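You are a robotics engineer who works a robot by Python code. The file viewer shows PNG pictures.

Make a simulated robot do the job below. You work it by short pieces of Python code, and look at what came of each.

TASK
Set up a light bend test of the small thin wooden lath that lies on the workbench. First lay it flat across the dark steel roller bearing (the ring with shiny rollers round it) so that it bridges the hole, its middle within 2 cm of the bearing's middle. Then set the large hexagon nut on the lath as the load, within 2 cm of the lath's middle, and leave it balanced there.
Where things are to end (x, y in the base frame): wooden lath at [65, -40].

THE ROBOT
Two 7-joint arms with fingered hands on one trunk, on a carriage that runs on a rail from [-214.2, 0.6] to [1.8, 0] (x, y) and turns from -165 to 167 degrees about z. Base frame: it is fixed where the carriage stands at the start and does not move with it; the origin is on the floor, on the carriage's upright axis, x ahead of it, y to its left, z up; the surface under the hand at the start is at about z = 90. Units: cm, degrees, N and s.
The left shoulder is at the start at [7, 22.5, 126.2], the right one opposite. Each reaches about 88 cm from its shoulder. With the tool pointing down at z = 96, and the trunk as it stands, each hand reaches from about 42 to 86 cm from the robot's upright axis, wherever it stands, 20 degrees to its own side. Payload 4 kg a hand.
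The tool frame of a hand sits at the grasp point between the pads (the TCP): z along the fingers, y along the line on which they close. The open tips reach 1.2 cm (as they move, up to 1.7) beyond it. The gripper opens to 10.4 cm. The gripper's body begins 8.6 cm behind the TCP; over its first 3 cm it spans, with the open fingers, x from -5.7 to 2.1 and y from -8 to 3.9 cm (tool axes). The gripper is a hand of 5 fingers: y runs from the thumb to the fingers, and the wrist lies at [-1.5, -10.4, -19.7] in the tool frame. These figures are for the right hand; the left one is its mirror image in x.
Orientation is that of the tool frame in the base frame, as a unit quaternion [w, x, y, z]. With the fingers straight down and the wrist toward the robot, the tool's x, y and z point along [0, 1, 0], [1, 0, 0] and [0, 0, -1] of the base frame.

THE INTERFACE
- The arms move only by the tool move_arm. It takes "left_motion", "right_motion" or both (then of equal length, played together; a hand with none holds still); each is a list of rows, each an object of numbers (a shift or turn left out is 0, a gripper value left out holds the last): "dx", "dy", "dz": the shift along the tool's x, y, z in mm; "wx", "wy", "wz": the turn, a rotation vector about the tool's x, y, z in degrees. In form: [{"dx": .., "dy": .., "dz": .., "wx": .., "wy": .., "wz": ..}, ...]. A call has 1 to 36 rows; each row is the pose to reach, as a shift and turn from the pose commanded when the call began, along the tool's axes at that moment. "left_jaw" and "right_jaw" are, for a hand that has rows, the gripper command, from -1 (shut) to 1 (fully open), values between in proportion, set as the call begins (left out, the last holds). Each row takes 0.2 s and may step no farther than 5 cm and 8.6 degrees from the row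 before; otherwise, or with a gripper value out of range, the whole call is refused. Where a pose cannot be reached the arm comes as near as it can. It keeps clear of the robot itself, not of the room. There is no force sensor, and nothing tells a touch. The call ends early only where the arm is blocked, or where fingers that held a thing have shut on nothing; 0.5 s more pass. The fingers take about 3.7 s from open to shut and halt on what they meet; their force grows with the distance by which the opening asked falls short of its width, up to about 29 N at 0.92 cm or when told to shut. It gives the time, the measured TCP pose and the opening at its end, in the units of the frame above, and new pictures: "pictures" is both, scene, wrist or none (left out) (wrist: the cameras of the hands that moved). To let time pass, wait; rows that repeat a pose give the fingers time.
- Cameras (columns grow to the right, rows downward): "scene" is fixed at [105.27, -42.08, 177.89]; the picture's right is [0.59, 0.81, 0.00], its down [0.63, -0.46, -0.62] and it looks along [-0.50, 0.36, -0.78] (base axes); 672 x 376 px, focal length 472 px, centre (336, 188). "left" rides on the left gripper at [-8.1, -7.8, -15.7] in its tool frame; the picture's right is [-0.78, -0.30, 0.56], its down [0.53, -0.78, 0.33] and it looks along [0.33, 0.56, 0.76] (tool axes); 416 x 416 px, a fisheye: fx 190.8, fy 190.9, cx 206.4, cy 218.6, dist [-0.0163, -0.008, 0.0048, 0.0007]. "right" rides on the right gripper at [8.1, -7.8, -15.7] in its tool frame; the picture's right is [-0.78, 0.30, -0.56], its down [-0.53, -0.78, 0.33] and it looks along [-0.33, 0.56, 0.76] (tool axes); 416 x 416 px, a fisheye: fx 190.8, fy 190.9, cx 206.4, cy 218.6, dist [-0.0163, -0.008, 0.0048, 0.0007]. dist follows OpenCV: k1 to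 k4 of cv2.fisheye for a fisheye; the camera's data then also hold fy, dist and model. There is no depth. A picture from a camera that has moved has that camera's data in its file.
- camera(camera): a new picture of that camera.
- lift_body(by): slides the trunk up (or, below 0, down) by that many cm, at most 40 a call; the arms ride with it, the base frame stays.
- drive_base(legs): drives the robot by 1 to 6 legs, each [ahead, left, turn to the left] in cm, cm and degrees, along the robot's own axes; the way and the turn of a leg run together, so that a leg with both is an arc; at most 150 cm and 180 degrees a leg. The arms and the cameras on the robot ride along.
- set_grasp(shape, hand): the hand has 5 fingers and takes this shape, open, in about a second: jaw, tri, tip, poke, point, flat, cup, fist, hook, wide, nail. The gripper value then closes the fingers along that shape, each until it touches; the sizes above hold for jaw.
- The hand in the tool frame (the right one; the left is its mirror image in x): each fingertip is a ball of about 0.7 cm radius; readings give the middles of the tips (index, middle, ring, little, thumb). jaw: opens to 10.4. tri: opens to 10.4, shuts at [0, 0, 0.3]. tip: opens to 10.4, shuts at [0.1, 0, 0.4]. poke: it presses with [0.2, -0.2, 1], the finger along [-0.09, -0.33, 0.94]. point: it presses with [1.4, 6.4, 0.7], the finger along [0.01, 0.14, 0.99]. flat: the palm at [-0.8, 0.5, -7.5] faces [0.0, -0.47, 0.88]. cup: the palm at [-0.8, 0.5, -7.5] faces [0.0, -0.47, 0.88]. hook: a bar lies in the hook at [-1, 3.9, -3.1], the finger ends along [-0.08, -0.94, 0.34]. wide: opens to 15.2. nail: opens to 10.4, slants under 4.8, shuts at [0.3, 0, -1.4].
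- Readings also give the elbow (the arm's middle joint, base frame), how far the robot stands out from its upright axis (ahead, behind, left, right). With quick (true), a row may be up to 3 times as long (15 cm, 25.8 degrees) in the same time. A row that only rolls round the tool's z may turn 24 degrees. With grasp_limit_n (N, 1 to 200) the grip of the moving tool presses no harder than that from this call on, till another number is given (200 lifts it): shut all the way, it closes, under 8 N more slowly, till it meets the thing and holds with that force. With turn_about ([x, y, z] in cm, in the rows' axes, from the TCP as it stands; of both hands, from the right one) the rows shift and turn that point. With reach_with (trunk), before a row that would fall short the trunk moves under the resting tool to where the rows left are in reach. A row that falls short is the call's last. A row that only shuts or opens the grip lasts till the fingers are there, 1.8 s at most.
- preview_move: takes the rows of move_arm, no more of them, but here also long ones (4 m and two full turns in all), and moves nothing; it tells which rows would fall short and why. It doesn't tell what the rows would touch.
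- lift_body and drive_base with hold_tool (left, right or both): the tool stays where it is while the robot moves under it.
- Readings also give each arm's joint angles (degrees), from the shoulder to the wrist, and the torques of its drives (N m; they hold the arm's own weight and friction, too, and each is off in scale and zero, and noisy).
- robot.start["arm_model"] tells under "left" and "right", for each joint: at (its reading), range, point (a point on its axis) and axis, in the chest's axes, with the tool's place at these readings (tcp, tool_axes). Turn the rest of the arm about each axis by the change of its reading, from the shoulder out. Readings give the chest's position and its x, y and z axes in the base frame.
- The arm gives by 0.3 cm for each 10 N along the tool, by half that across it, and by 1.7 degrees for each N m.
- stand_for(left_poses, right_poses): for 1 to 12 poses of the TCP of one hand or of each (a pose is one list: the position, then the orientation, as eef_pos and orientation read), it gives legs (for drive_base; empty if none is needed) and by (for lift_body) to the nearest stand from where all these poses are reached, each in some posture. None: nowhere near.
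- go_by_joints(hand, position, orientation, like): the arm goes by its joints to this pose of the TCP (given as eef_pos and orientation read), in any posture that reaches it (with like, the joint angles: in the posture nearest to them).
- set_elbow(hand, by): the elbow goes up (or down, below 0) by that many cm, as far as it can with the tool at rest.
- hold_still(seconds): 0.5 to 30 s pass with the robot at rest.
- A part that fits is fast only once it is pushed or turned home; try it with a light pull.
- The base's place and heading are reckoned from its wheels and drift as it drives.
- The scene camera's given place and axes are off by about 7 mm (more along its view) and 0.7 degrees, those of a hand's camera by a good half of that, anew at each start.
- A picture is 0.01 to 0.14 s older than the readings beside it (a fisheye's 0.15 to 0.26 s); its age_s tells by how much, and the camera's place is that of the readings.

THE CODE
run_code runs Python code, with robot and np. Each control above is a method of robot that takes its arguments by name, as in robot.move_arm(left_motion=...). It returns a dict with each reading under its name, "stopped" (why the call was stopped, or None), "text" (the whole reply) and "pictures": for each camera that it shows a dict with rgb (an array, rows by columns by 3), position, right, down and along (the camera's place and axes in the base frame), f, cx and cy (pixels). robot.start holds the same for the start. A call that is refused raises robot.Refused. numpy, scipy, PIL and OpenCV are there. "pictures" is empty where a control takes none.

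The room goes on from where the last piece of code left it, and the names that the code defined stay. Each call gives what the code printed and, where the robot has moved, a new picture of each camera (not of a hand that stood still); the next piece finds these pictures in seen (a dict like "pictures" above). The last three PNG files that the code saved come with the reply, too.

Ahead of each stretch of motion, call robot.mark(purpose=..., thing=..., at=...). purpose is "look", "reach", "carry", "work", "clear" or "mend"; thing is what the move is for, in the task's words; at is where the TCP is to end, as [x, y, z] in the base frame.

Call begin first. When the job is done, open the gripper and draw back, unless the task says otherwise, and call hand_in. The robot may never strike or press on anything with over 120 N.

Request:
begin()

```text
The code runs in /workdir/runs/start0.
time: 0.0
left_eef_pos: [46.29, 21.02, 119.35]
left_orientation: [0.0, 0.707, 0.707, 0.0]
left_opening: 10.34
left_shape: jaw
left_fingertips: [[-0.64, 5.76, 0.34], [1.04, 5.83, 0.45], [2.79, 5.94, 0.07], [4.34, 5.73, -1.86], [-0.01, -5.96, 0.2]]
left_joint angles: [108.5, 61.6, -83.7, 130.1, 76.9, -88.0, 68.3]
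left_joint torques: [13.22, -2.16, 6.57, -2.01, -0.55, 0.22, 0.02]
left_elbow: [23.8, 51.54, 131.96]
right_eef_pos: [57.95, -17.33, 118.9]
right_orientation: [0.001, 0.707, 0.708, 0.0]
right_opening: 10.36
right_shape: jaw
right_fingertips: [[0.62, 5.76, 0.26], [-1.09, 5.92, 0.36], [-2.79, 5.9, 0.01], [-4.31, 5.71, -1.92], [-0.01, -5.91, 0.13]]
right_joint angles: [79.2, 39.5, -53.1, 107.1, -123.3, 101.2, -127.7]
right_joint torques: [20.68, 0.97, 4.41, 0.08, -0.63, -0.74, 0.18]
right_elbow: [34.02, -43.02, 121.92]
trunk travel left (down, up): [-75.7, 18.3]
robot x, y, heading: [0.26, 0.09, -0.1]
stands out: [65.4, 236.2, 57.9, 50.7]
chest position: [0.04, -0.02, 126.17]
chest axes: [[1.0, 0.0, 0.0], [0.0, 1.0, 0.0], [0.0, 0.0, 1.0]]
at 0 s; pictures: scene, right, left
```

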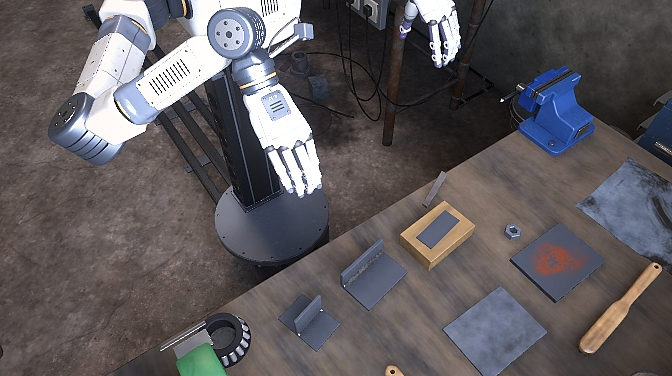

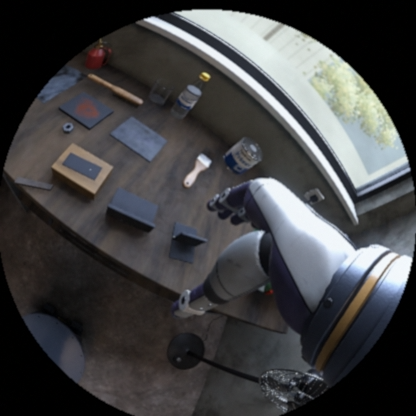

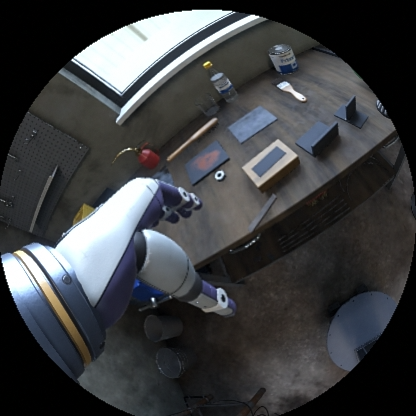

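```python
from PIL import Image
import cv2
S=robot.start
print(S.keys())
for k,p in S['pictures'].items():
    print(k,{a:b for a,b in p.items() if a!='rgb'})
print(S['arm_model'])
def crop(p,box,s,name):
    im=Image.fromarray(np.asarray(p['rgb']).astype(np.uint8)).crop(box)
    im=im.resize((im.width*s,im.height*s),Image.LANCZOS); im.save(name)
sc=S['pictures']['scene']
crop(sc,(0,0,672,376),2,'a.png')
crop(sc,(390,150,550,290),6,'b.png')
crop(sc,(140,290,290,376),7,'c.png')
```

```text
dict_keys(['stopped', 'text', 'time', 'left_eef_pos', 'left_orientation', 'left_opening', 'left_shape', 'left_fingertips', 'left_joint angles', 'left_joint torques', 'left_elbow', 'right_eef_pos', 'right_orientation', 'right_opening', 'right_shape', 'right_fingertips', 'right_joint angles', 'right_joint torques', 'right_elbow', 'trunk travel left (down, up)', 'robot x, y, heading', 'stands out', 'chest position', 'chest axes', 'pictures', 'arm_model'])
scene {'position': array([105.27, -42.08, 177.89]), 'right': array([0.5865, 0.8099, 0.    ]), 'down': array([ 0.6345, -0.4595, -0.6215]), 'along': array([-0.5034,  0.3645, -0.7834]), 'f': 471.7, 'cx': 336.0, 'cy': 188.0, 'age_s': 0.044}
right {'position': array([ 50.03,  -9.14, 134.66]), 'right': array([ 0.297 , -0.7759,  0.5566]), 'down': array([-0.777 , -0.5352, -0.3314]), 'along': array([ 0.555 , -0.3341, -0.7618]), 'f': 190.8, 'cx': 206.4, 'cy': 218.6, 'fy': 190.9, 'dist': array([-0.0163, -0.008 ,  0.0048,  0.0007]), 'model': 'fisheye', 'age_s': 0.172}
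left {'position': array([ 38.4 ,  12.89, 134.92]), 'right': array([-0.2947, -0.7763, -0.5573]), 'down': array([-0.7773,  0.534 , -0.3327]), 'along': array([ 0.5559,  0.3351, -0.7607]), 'f': 190.8, 'cx': 206.4, 'cy': 218.6, 'fy': 190.9, 'dist': array([-0.0163, -0.008 ,  0.0048,  0.0007]), 'model': 'fisheye', 'age_s': 0.206}
{'left': {'at': [108.49, 61.62, -83.66, 130.14, 76.88, -88.0, 68.27], 'range': [[-66.0, 170.0], [-23.0, 147.0], [-147.0, 147.0], [2.0, 144.0], [-164.0, 164.0], [-115.0, 115.0], [-172.0, 172.0]], 'point': [[7.0, 15.5, 0.0], [7.0, 22.5, 0.0], [11.59, 31.47, 1.54], [23.91, 51.47, 5.89], [28.87, 42.7, 8.61], [35.76, 22.5, 12.85], [39.07, 22.5, 8.46]], 'axis': [[0.0, -1.0, 0.0], [-0.3171, 0.0, 0.9484], [-0.4508, -0.8798, -0.1507], [0.4074, -0.0525, -0.9117], [-0.3166, 0.9283, -0.1949], [-0.7418, -0.3704, -0.559], [-0.6018, 0.0, 0.7986]], 'slides': [False, False, False, False, False, False, False], 'tcp': [46.2, 21.0, -6.87], 'tool_axes': [[-0.0001, 1.0, -0.0001], [1.0, 0.0001, 0.0], [0.0, -0.0001, -1.0]]}, 'right': {'at': [79.19, 39.47, -53.06, 107.09, -123.3, 101.19, -127.66], 'range': [[-66.0, 170.0], [-23.0, 147.0], [-147.0, 147.0], [2.0, 144.0], [-164.0, 164.0], [-115.0, 115.0], [-172.0, 172.0]], 'point': [[7.0, -15.5, 0.0], [7.0, -22.5, 0.0], [14.73, -28.98, -1.48], [34.0, -42.88, -3.93], [39.52, -35.78, 1.36], [47.39, -18.88, 12.58], [50.7, -18.88, 8.19]], 'axis': [[0.0, -1.0, 0.0], [-0.1876, 0.0, -0.9823], [0.7583, -0.6357, -0.1448], [-0.2253, -0.4639, 0.8567], [0.3619, 0.7766, 0.5157], [-0.6323, 0.611, -0.4763], [0.6017, 0.0001, -0.7988]], 'slides': [False, False, False, False, False, False, False], 'tcp': [57.83, -17.38, -7.14], 'tool_axes': [[0.0, 1.0, 0.0001], [1.0, 0.0, -0.0002], [-0.0002, 0.0001, -1.0]]}}
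at 0 s; pictures: a.png, b.png, c.png
```

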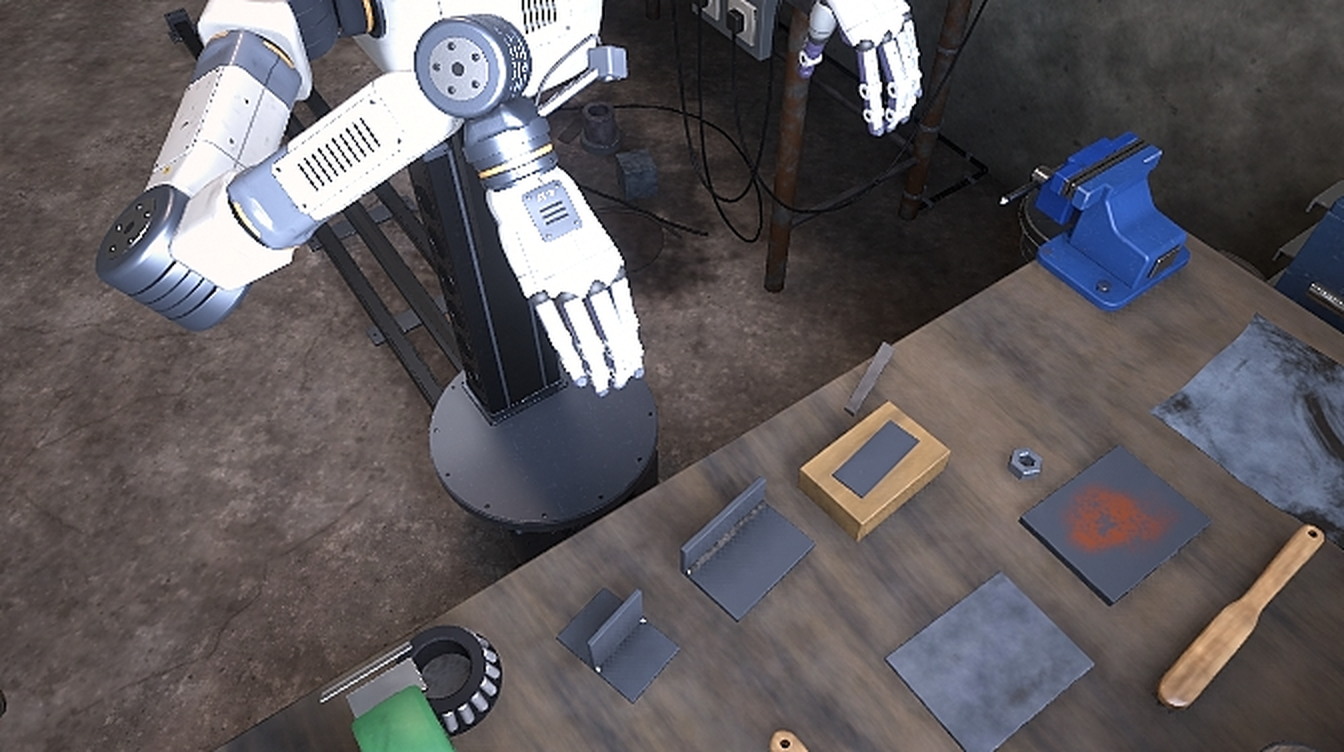

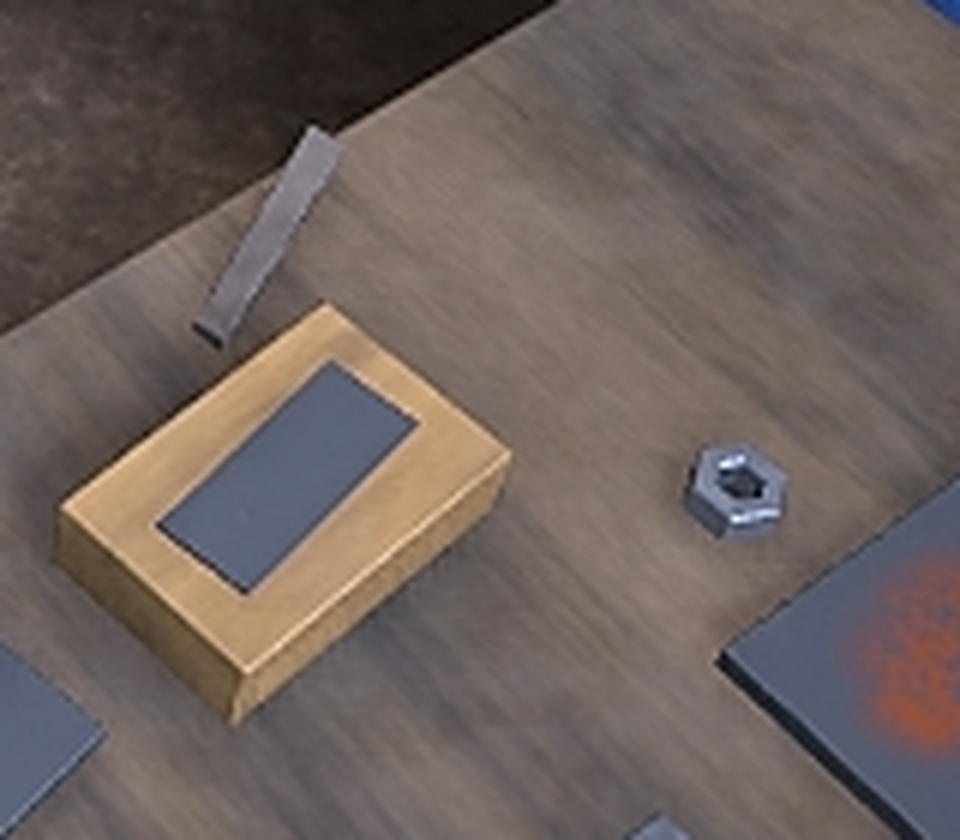

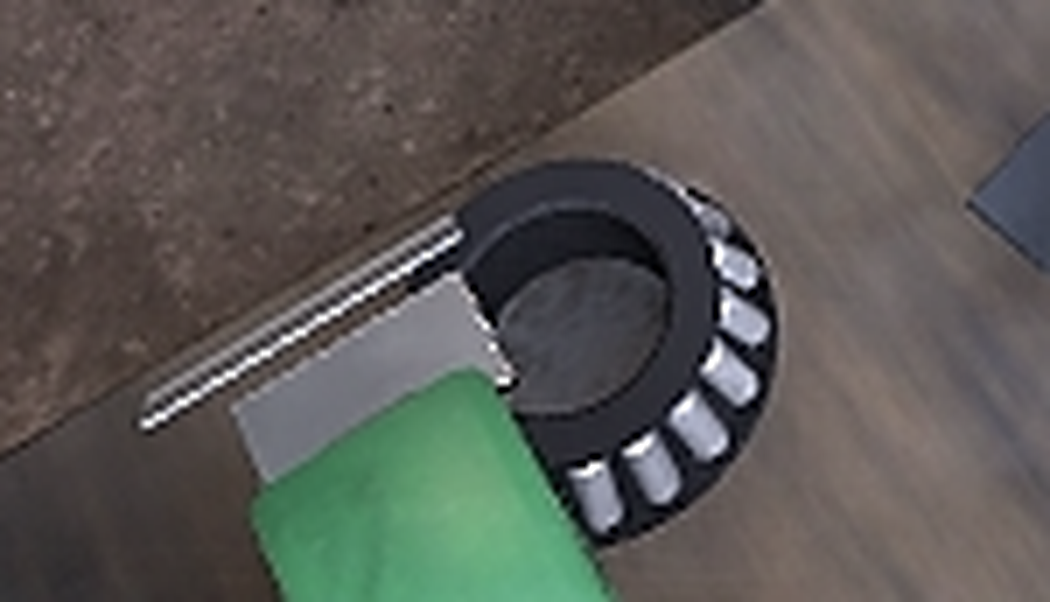

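```python
def ray(p,u,v):
    if p.get('model')=='fisheye':
        K=np.array([[p['f'],0,p['cx']],[0,p['fy'],p['cy']],[0,0,1.]])
        xd=(u-p['cx'])/p['f']; yd=(v-p['cy'])/p['fy']
        td=np.hypot(xd,yd); k=p['dist']; t=td
        for i in range(30):
            t=td/(1+k[0]*t**2+k[1]*t**4+k[2]*t**6+k[3]*t**8)
        d=np.array([np.sin(t)*xd/max(td,1e-9),np.sin(t)*yd/max(td,1e-9),np.cos(t)])
    else:
        d=np.array([(u-p['cx'])/p['f'],(v-p['cy'])/p['f'],1.])
    w=d[0]*np.array(p['right'])+d[1]*np.array(p['down'])+d[2]*np.array(p['along'])
    return np.array(p['position'],float),w/np.linalg.norm(w)
def onz(p,u,v,z):
    o,d=ray(p,u,v); return o+d*(z-o[2])/d[2]
def proj(p,X):
    r=np.array(X,float)-p['position']
    x,y,z=r@np.array(p['right']),r@np.array(p['down']),r@np.array(p['along'])
    if p.get('model')=='fisheye':
        rr=np.hypot(x,y); t=np.arctan2(rr,z); k=p['dist']
        td=t*(1+k[0]*t**2+k[1]*t**4+k[2]*t**6+k[3]*t**8)
        return np.array([p['cx']+p['f']*td*x/rr,p['cy']+p['fy']*td*y/rr])
    return np.array([p['cx']+p['f']*x/z,p['cy']+p['f']*y/z])
def tri(obs):
    A=np.zeros((3,3));b=np.zeros(3);R=[]
    for p,u,v in obs:
        o,d=ray(p,u,v);M=np.eye(3)-np.outer(d,d);A+=M;b+=M@o;R.append((o,M))
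    X=np.linalg.solve(A,b)
    return X,[float(np.linalg.norm(M@(X-o))) for o,M in R]
np.set_printoptions(precision=2,suppress=True)
R0=S['pictures']['right'];L0=S['pictures']['left']
crop(R0,(0,60,140,220),7,'a.png')
crop(L0,(190,120,320,250),8,'b.png')
crop(R0,(150,200,350,400),5,'c.png')
for n,(u,v) in dict(l1=(312,125),l2=(345,147),l3=(222,335),l4=(193,322),nut=(738,482)).items():
    print(n,onz(sc,390+u/6-.5,150+v/6-.5,91))
print(onz(sc,140+565/7-.5,290+310/7-.5,94))
```

```text
l1 [60.   22.26 91.  ]
l2 [61.63 22.52 91.  ]
l3 [65.66 12.13 91.  ]
l4 [64.55 11.65 91.  ]
nut [81.68 22.87 91.  ]
[ 66.46 -40.04  94.  ]
at 0 s; pictures: a.png, b.png, c.png
```

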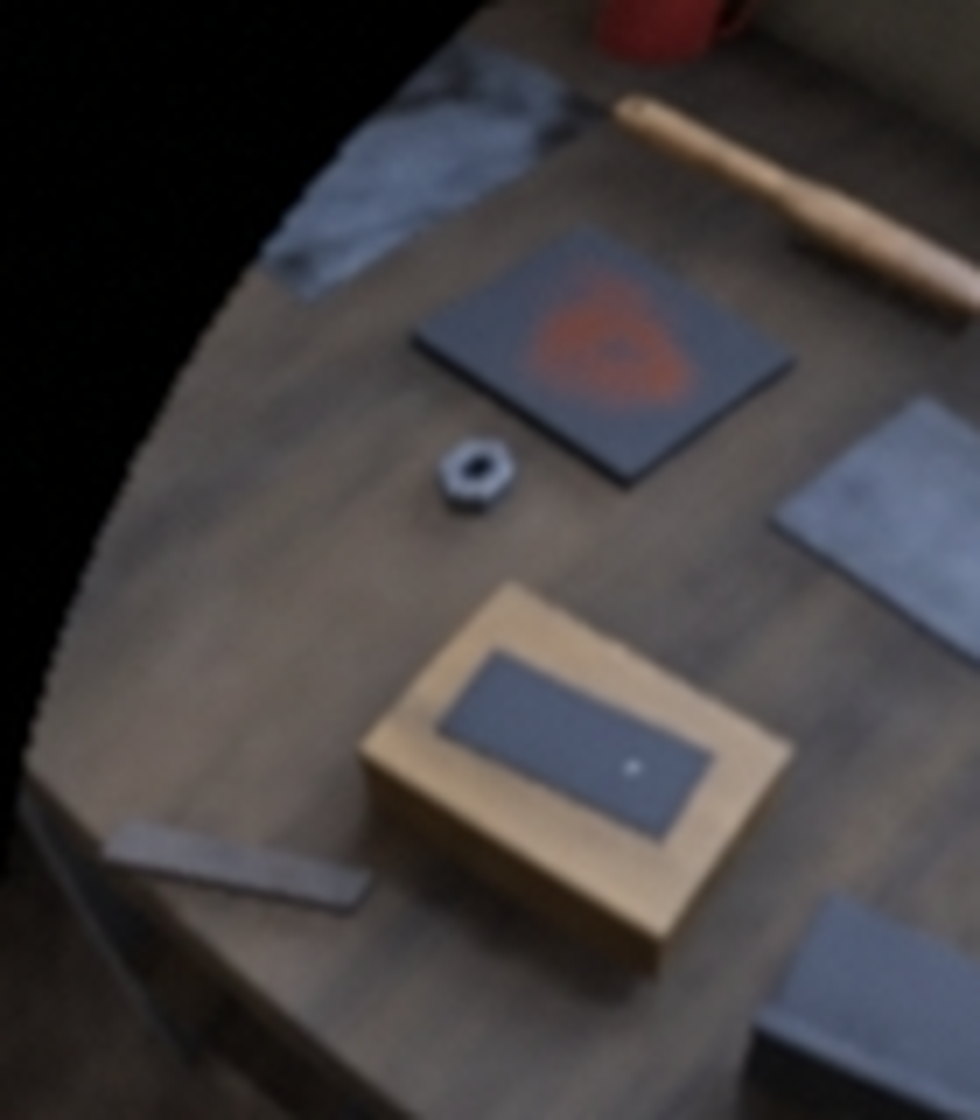

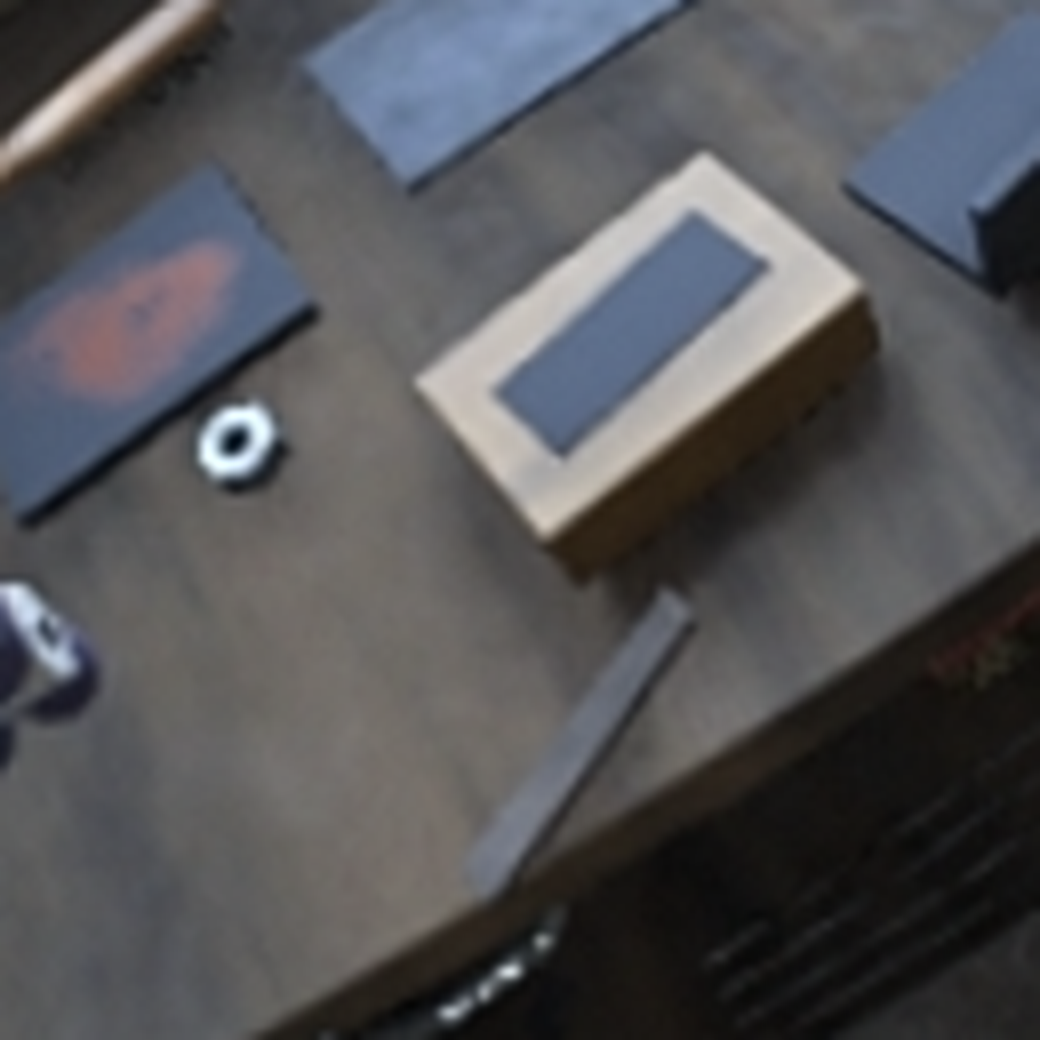

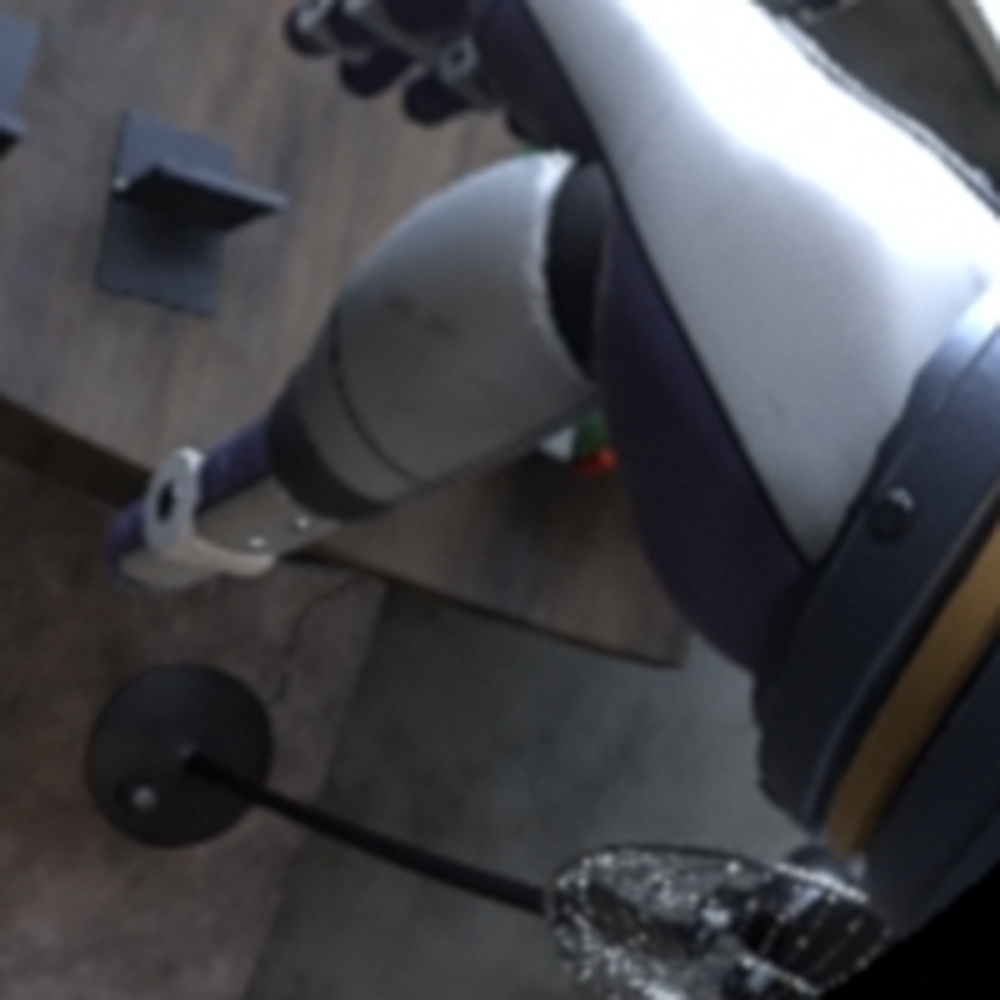

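```python
fs=lambda u,v:(sc,390+u/6-.5,150+v/6-.5)
fr=lambda u,v:(R0,u/7-.5,60+v/7-.5)
fl=lambda u,v:(L0,190+u/8-.5,120+v/8-.5)
P=dict(A=[(327,303),(360,748),(545,540)],B=[(511,454),(508,580),(415,381)],C=[(243,673),(795,745),(704,151)],D=[(62,508),(665,935),(866,287)],
a=[(333,361),(437,730),(563,459)],b=[(420,423),(495,649),(493,393)],c=[(247,595),(717,757),(695,209)],d=[(155,526),(665,840),(771,264)],
nut=[(738,482),(477,468),(236,440)],rust=[(720,653),(627,478),(316,303)],
l1=[(312,125),(100,857),(495,897)],l2=[(345,147),(130,820),(463,870)],l3=[(222,335),(373,873),(668,588)],l4=[(195,320),(350,905),(693,612)])
for n,o in P.items():
    ob=[fs(*o[0]),fr(*o[1]),fl(*o[2])]
    X,e=tri(ob); print(n,X,np.array(e), tri(ob[1:])[0])
crop(L0,(330,70,416,150),12,'a.png')
crop(R0,(0,0,416,416),3,'b.png')
crop(L0,(0,0,416,416),3,'c.png')
```

```text
A [67.47 14.76 93.4 ] [0.48 0.77 0.6 ] [66.14 14.09 95.43]
B [76.36 15.42 93.51] [0.4  0.82 0.61] [74.54 14.72 95.68]
C [77.42  1.43 93.7 ] [0.35 0.72 0.59] [75.65  1.43 95.79]
D [68.57  0.75 93.46] [0.49 0.69 0.65] [67.18  0.7  95.54]
a [69.65 12.77 93.66] [0.51 0.72 0.63] [68.25 12.15 95.6 ]
b [73.56 13.39 93.78] [0.46 0.78 0.64] [71.91 12.75 95.84]
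c [75.2   3.43 93.82] [0.45 0.77 0.67] [73.39  3.26 96.02]
d [71.25  2.78 93.85] [0.44 0.74 0.63] [69.71  2.67 95.98]
nut [81.39 22.76 91.28] [0.35 0.83 0.61] [79.44 21.77 93.43]
rust [85.7  17.11 90.8 ] [0.37 0.88 0.65] [83.3  16.3  93.24]
l1 [59.08 22.52 90.4 ] [0.63 0.88 0.67] [57.98 21.3  92.88]
l2 [60.75 22.99 90.08] [0.47 0.62 0.51] [59.89 22.06 91.86]
l3 [65.05 12.21 90.7 ] [0.47 0.67 0.56] [63.94 11.68 92.64]
l4 [63.75 12.02 90.57] [0.54 0.84 0.64] [62.49 11.44 92.95]
at 0 s; pictures: a.png, b.png, c.png
```

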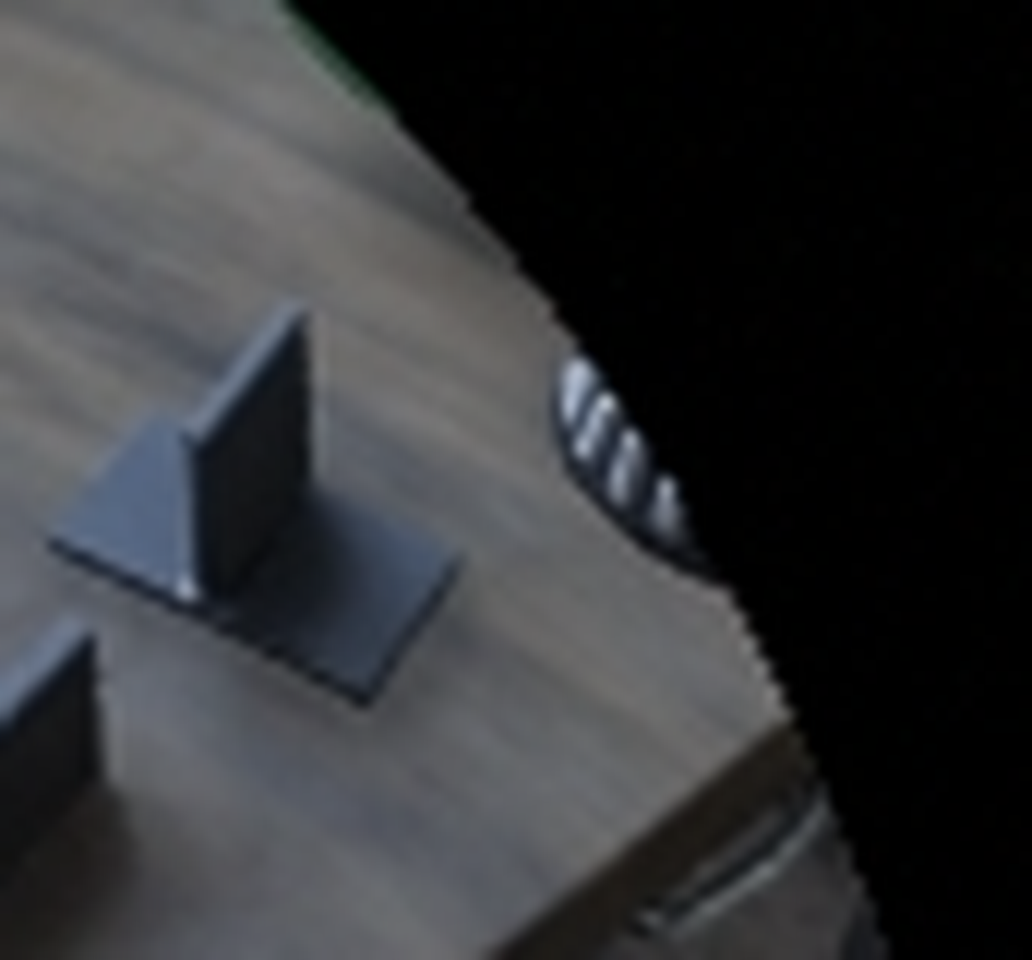

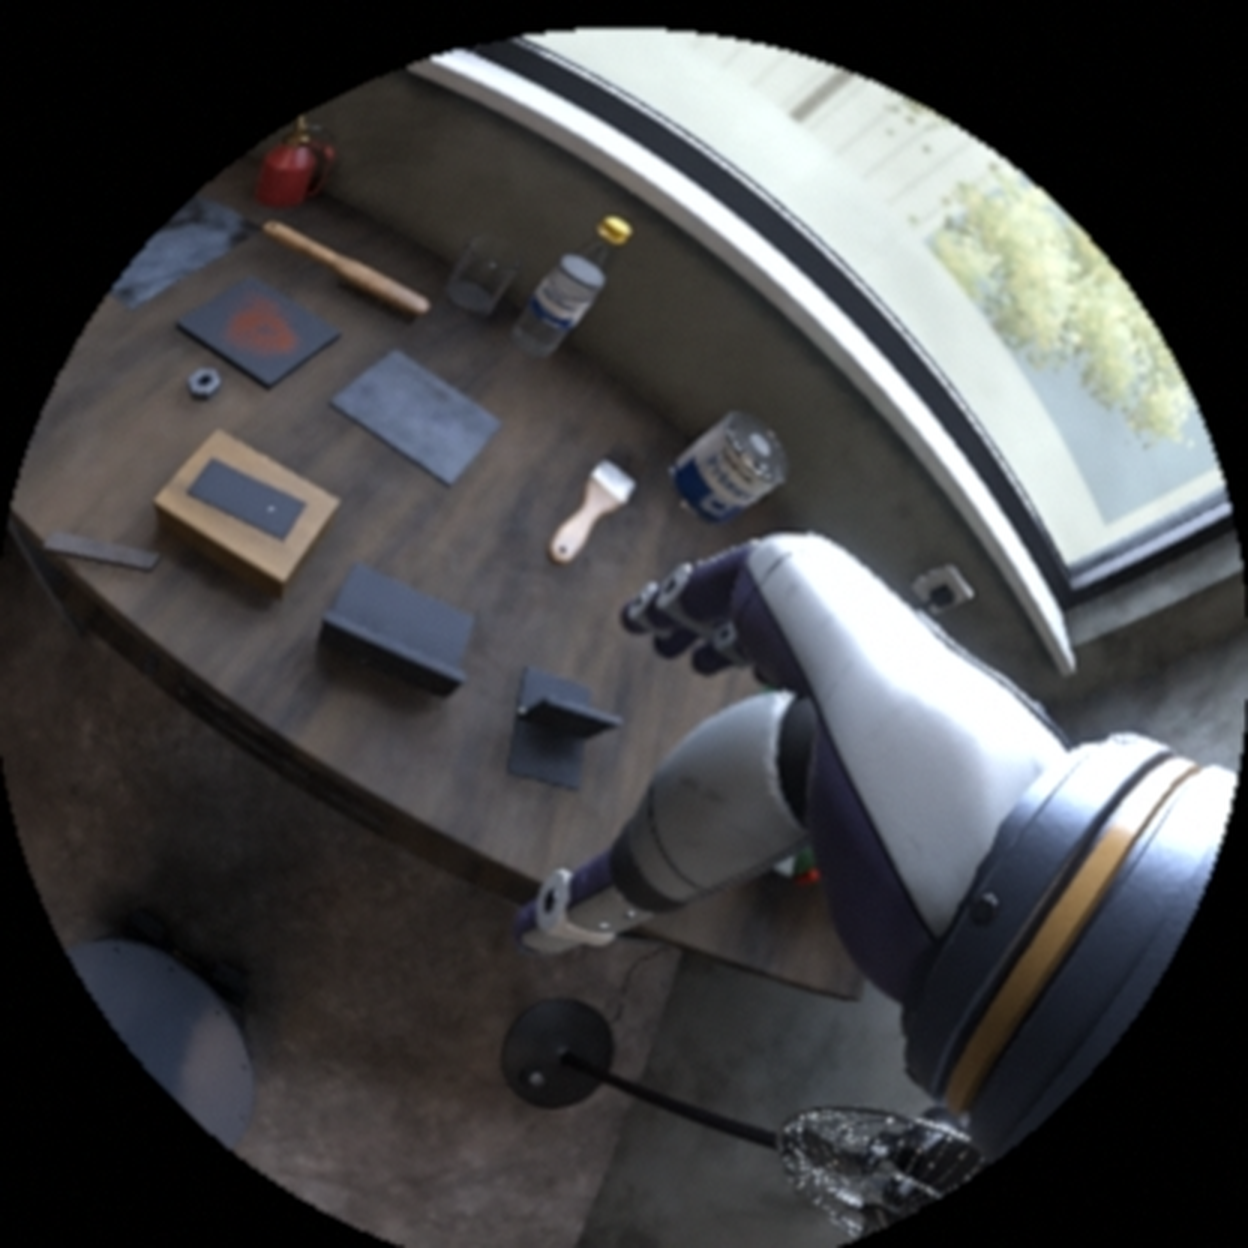

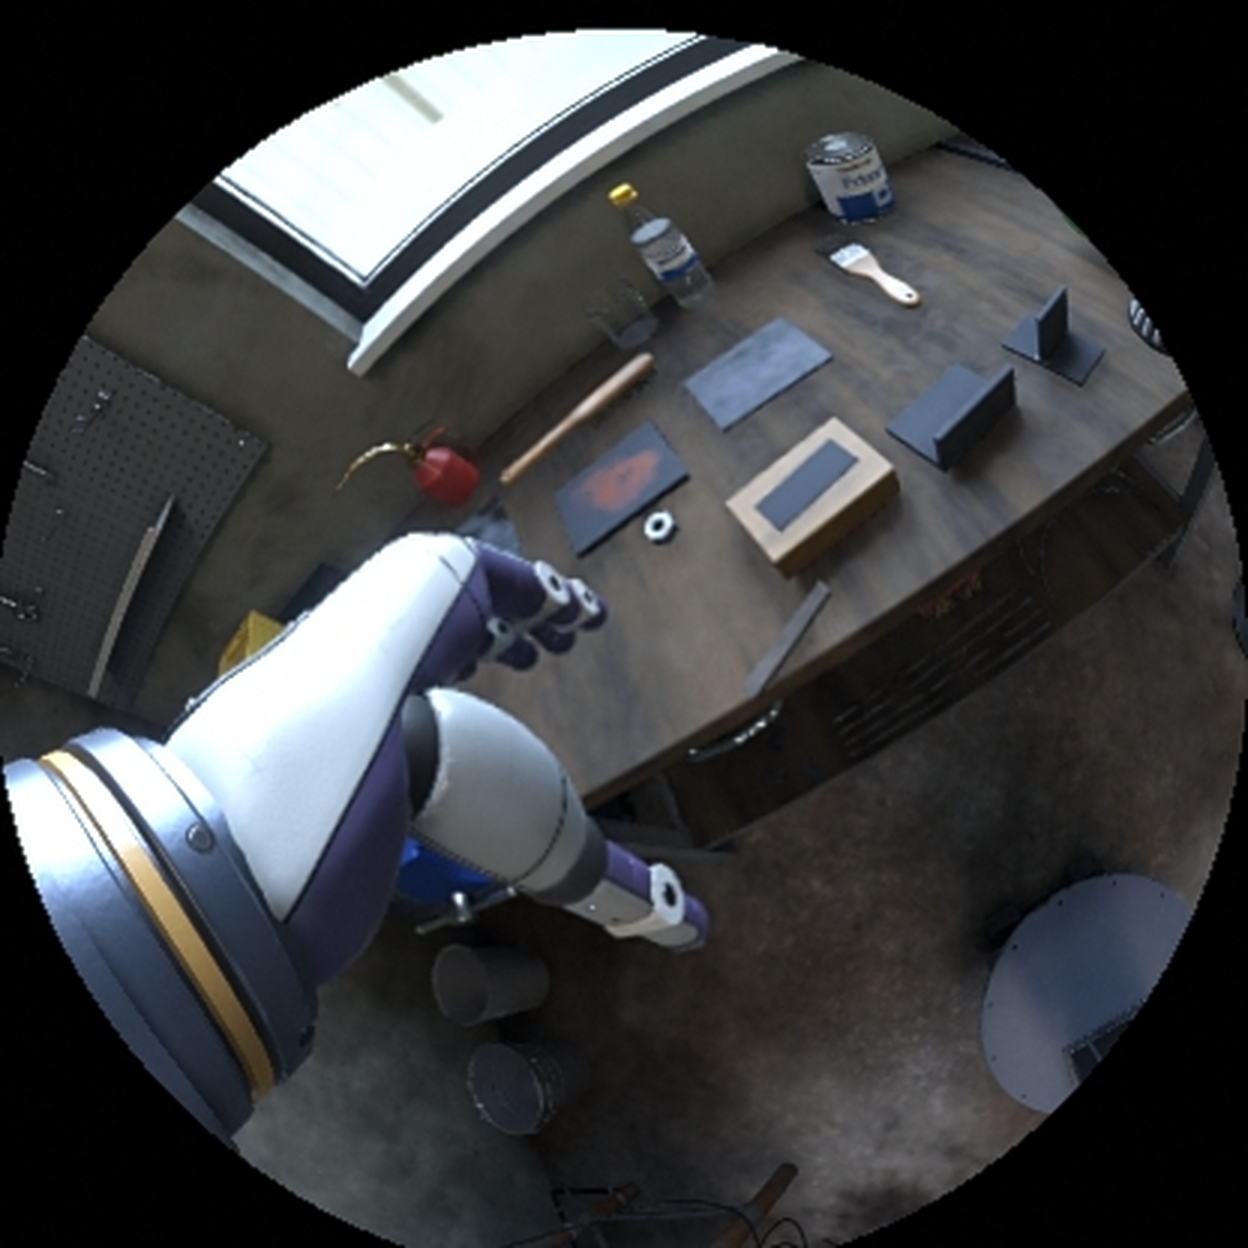

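```python
from scipy.spatial.transform import Rotation as Rot
Rd=np.array([[0,1,0],[1,0,0],[0,0,-1.]]).T
def Ryaw(a): return Rot.from_euler('z',a,degrees=True).as_matrix()@Rd
def quat(R):
    q=Rot.from_matrix(R).as_quat(); return [float(q[3]),float(q[0]),float(q[1]),float(q[2])]
def qR(q): return Rot.from_quat([q[1],q[2],q[3],q[0]]).as_matrix()
b=onz(R0,186,350,2);print('lamp base',b)
for uv in [(262,382),(295,388),(325,385),(295,370)]:
    o,d=ray(R0,*uv); t=((b-o)[:2]@d[:2])/(d[:2]@d[:2]); print(uv,o+t*d)
for z in (90,95,100,110):
    print(z,'R green',onz(R0,256,230,z),onz(R0,268,291,z),onz(R0,260,288,z),'L green',onz(L0,358,74,z),'S',onz(sc,205,323,z),onz(sc,160,350,z),onz(sc,208,343,z),onz(sc,176,362,z),onz(sc,227,375,z))
print('frame legs',onz(sc,388,143,0),onz(sc,455,107,0))
for yb in (-20,-45):
    r=robot.stand_for(left_poses=[[62.2,17.4,90]+quat(Ryaw(23)),[81.4,22.8,90]+quat(Ryaw(0)),[65,-40,94]+quat(Ryaw(yb)),[65,-40,104]+quat(Ryaw(yb))]);print(r['text'])
r=robot.stand_for(right_poses=[[62.2,17.4,90]+quat(Ryaw(23)),[81.4,22.8,90]+quat(Ryaw(30)),[65,-40,94]+quat(Ryaw(0))]);print(r['text'])
r=robot.stand_for(right_poses=[[62.2,17.4,90]+quat(Ryaw(23)),[65,-40,94]+quat(Ryaw(0))]);print(r['text'])
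def avg(cam,n=6):
    ps=[robot.camera(camera=cam)['pictures'][cam] for i in range(n)]
    p=dict(ps[-1]);p['rgb']=np.mean([q['rgb'] for q in ps],0);return p
sc=avg('scene');R0=avg('right');L0=avg('left')
crop(sc,(495,215,531,248),24,'a.png');crop(sc,(410,165,460,215),18,'b.png');crop(R0,(235,215,290,305),11,'c.png')
```

```text
lamp base [ 33.98 -90.45   2.  ]
(262, 382) [ 32.69 -90.18  77.34]
(295, 388) [ 33.54 -90.36  95.4 ]
(325, 385) [ 36.64 -90.89 108.39]
(295, 370) [ 41.78 -91.23  92.34]
90 R green [ 91.37 -49.58  90.  ] [ 71.44 -62.02  90.  ] [ 71.02 -57.34  90.  ] L green [ 87.54 -51.1   90.  ] S [ 60.95 -41.34  90.  ] [ 60.8 -50.5  90. ] [ 64.86 -42.64  90.  ] [ 64.63 -49.    90.  ] [ 72.21 -42.49  90.  ]
95 R green [ 86.74 -45.05  95.  ] [ 69.04 -56.1   95.  ] [ 68.67 -51.94  95.  ] L green [ 82.07 -43.98  95.  ] S [ 63.48 -41.38  95.  ] [ 63.33 -50.02  95.  ] [ 67.16 -42.61  95.  ] [ 66.94 -48.61  95.  ] [ 74.09 -42.47  95.  ]
100 R green [ 82.11 -40.52 100.  ] [ 66.65 -50.18 100.  ] [ 66.32 -46.55 100.  ] L green [ 76.6  -36.86 100.  ] S [ 66.   -41.43 100.  ] [ 65.86 -49.54 100.  ] [ 69.46 -42.57 100.  ] [ 69.25 -48.21 100.  ] [ 75.97 -42.44 100.  ]
110 R green [ 72.86 -31.47 110.  ] [ 61.85 -38.34 110.  ] [ 61.62 -35.75 110.  ] L green [ 65.66 -22.61 110.  ] S [ 71.04 -41.51 110.  ] [ 70.92 -48.58 110.  ] [ 74.06 -42.51 110.  ] [ 73.88 -47.42 110.  ] [ 79.73 -42.4  110.  ]
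frame legs [-17.39  80.17   0.  ] [-16.81 128.2    0.  ]
legs: [[1.83, -0.01, 0.0], [0.0, 0.0, -60.0]]
by: 0.0
legs: [[1.83, -0.01, 0.0], [0.0, 0.0, -60.0]]
by: 0.0
legs: [[1.83, -0.01, 0.0], [0.0, 0.0, 60.0]]
by: -10.0
legs: [[1.83, -0.01, 0.0], [0.0, 0.0, 15.0]]
by: 0.0
at 0 s; pictures: scene, a.png, b.png, c.png
```

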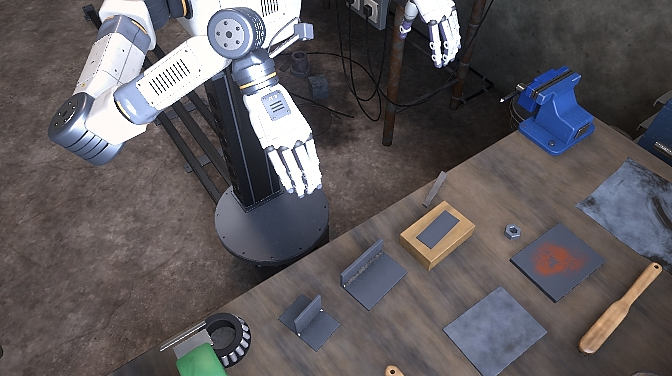

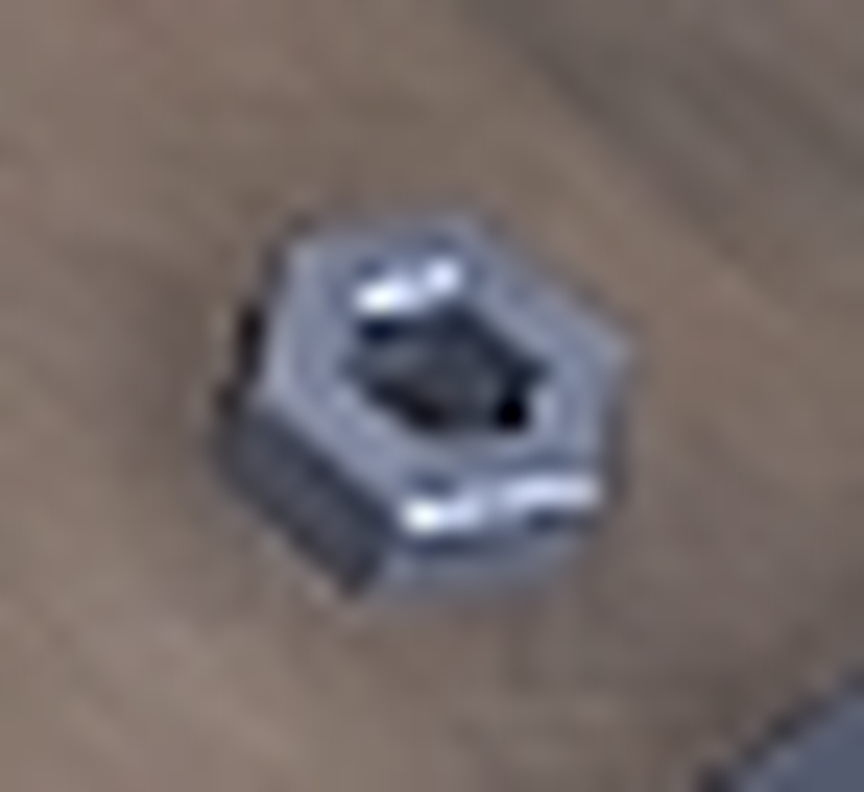

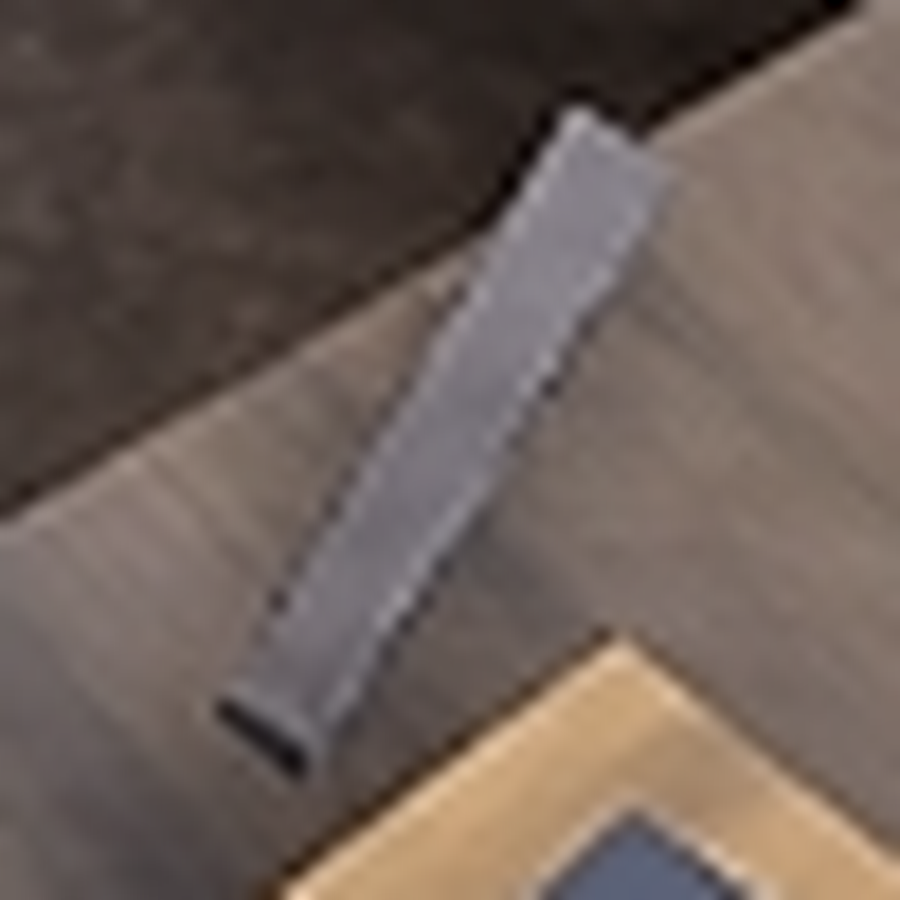

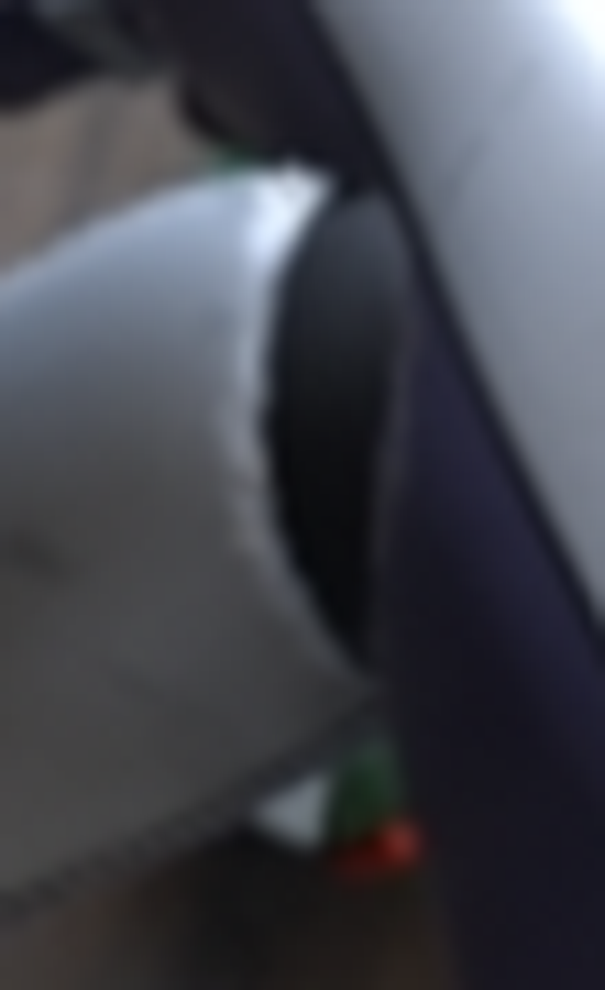

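```python
from scipy.spatial.transform import Slerp
cmd={'p':np.array(S['left_eef_pos'],float),'R':qR(S['left_orientation'])}
def mkrows(poses):
    rows=[]
    for p,R in poses:
        d=cmd['R'].T@(p-cmd['p'])*10; w=Rot.from_matrix(cmd['R'].T@R).as_rotvec(degrees=True)
        rows.append(dict(dx=float(d[0]),dy=float(d[1]),dz=float(d[2]),wx=float(w[0]),wy=float(w[1]),wz=float(w[2])))
    return rows
def path(ctrl,R,n,ease=True):
    pts=[cmd['p']]+[np.array(c,float) for c in ctrl]
    sl=Slerp([0,1],Rot.from_matrix([cmd['R'],R]));out=[]
    for i in range(1,n+1):
        t=i/n; s=(0.3*t+0.7*(3*t*t-2*t**3)) if ease else t; s=min(s,1)
        q=list(pts)
        while len(q)>1:q=[a*(1-s)+b*s for a,b in zip(q,q[1:])]
        out.append((q[0],sl(s).as_matrix()))
    return out
def go(poses,**kw):
    r=robot.move_arm(left_motion=mkrows(poses),**kw)
    if r['stopped'] is None: cmd['p'],cmd['R']=poses[-1]
    else: cmd['p'],cmd['R']=np.array(r['left_eef_pos'],float),qR(r['left_orientation'])
    show(r);return r
def show(r):
    print('\n'.join(l for l in r['text'].split('\n') if not l.startswith('right_') and not l.startswith('chest axes')),'\nstopped:',r['stopped'])
jaw=lambda o:-1+2*o/10.4
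c=[onz(sc,410+u/18-.5,165+v/18-.5,90.5) for u,v in [(575,98),(675,165),(322,750),(228,690)]];print(np.array(c))
ps=path([[58,18.3,113],[62.2,17.6,98]],Ryaw(23),14)
pv=robot.preview_move(left_motion=mkrows(ps));print(pv['text'])
robot.mark(purpose='reach',thing='wooden lath',at=[62.2,17.6,89.5])
r=robot.set_grasp(shape='nail',hand='left');print(r['left_fingertips'])
r=go(ps,left_jaw=jaw(2.9))
r1=r;L1=avg('left');sc1=avg('scene');R1=avg('right')
crop(L1,(0,0,416,416),3,'a.png');crop(sc1,(380,80,540,260),6,'b.png')
```

```text
[[59.65 22.71 90.5 ]
 [61.3  22.97 90.5 ]
 [65.72 12.44 90.5 ]
 [64.31 12.12 90.5 ]]
every row is in reach
left fingertips at the last pose, as now bent (base frame): [[67.7, 19.3, 97.6], [67.1, 20.9, 97.5], [66.5, 22.5, 97.9], [65.7, 23.8, 99.8], [56.7, 15.3, 97.7]]
[[-0.1, 5.79, 0.34], [0.88, -0.42, -4.19], [2.5, -0.81, -5.08], [3.52, -1.03, -5.5], [-0.01, -5.96, 0.2]]
time: 4.2
left_eef_pos: [62.07, 17.66, 97.95]
left_orientation: [0.0, 0.552, 0.834, 0.002]
left_opening: 2.85
left_shape: nail
left_fingertips: [[-0.26, 2.16, -1.3], [0.96, -0.4, -4.75], [2.49, -0.77, -5.48], [3.62, -0.8, -6.17], [-0.21, -2.19, -1.4]]
left_joint angles: [85.4, 37.4, -98.2, 98.1, 46.9, -78.6, 91.8]
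left_joint torques: [19.54, 0.25, 7.64, 0.42, -0.63, 0.02, 0.06]
left_elbow: [35.19, 41.81, 123.4]
left joints allow a turn about the tool's z of: [180.0, -120.0]
trunk travel left (down, up): [-75.7, 18.3]
robot x, y, heading: [0.26, 0.09, -0.1]
stands out: [68.3, 236.2, 48.6, 50.7]
chest position: [0.02, 0.09, 126.04] 
stopped: None
at 4 s; pictures: scene, left, a.png, b.png
```

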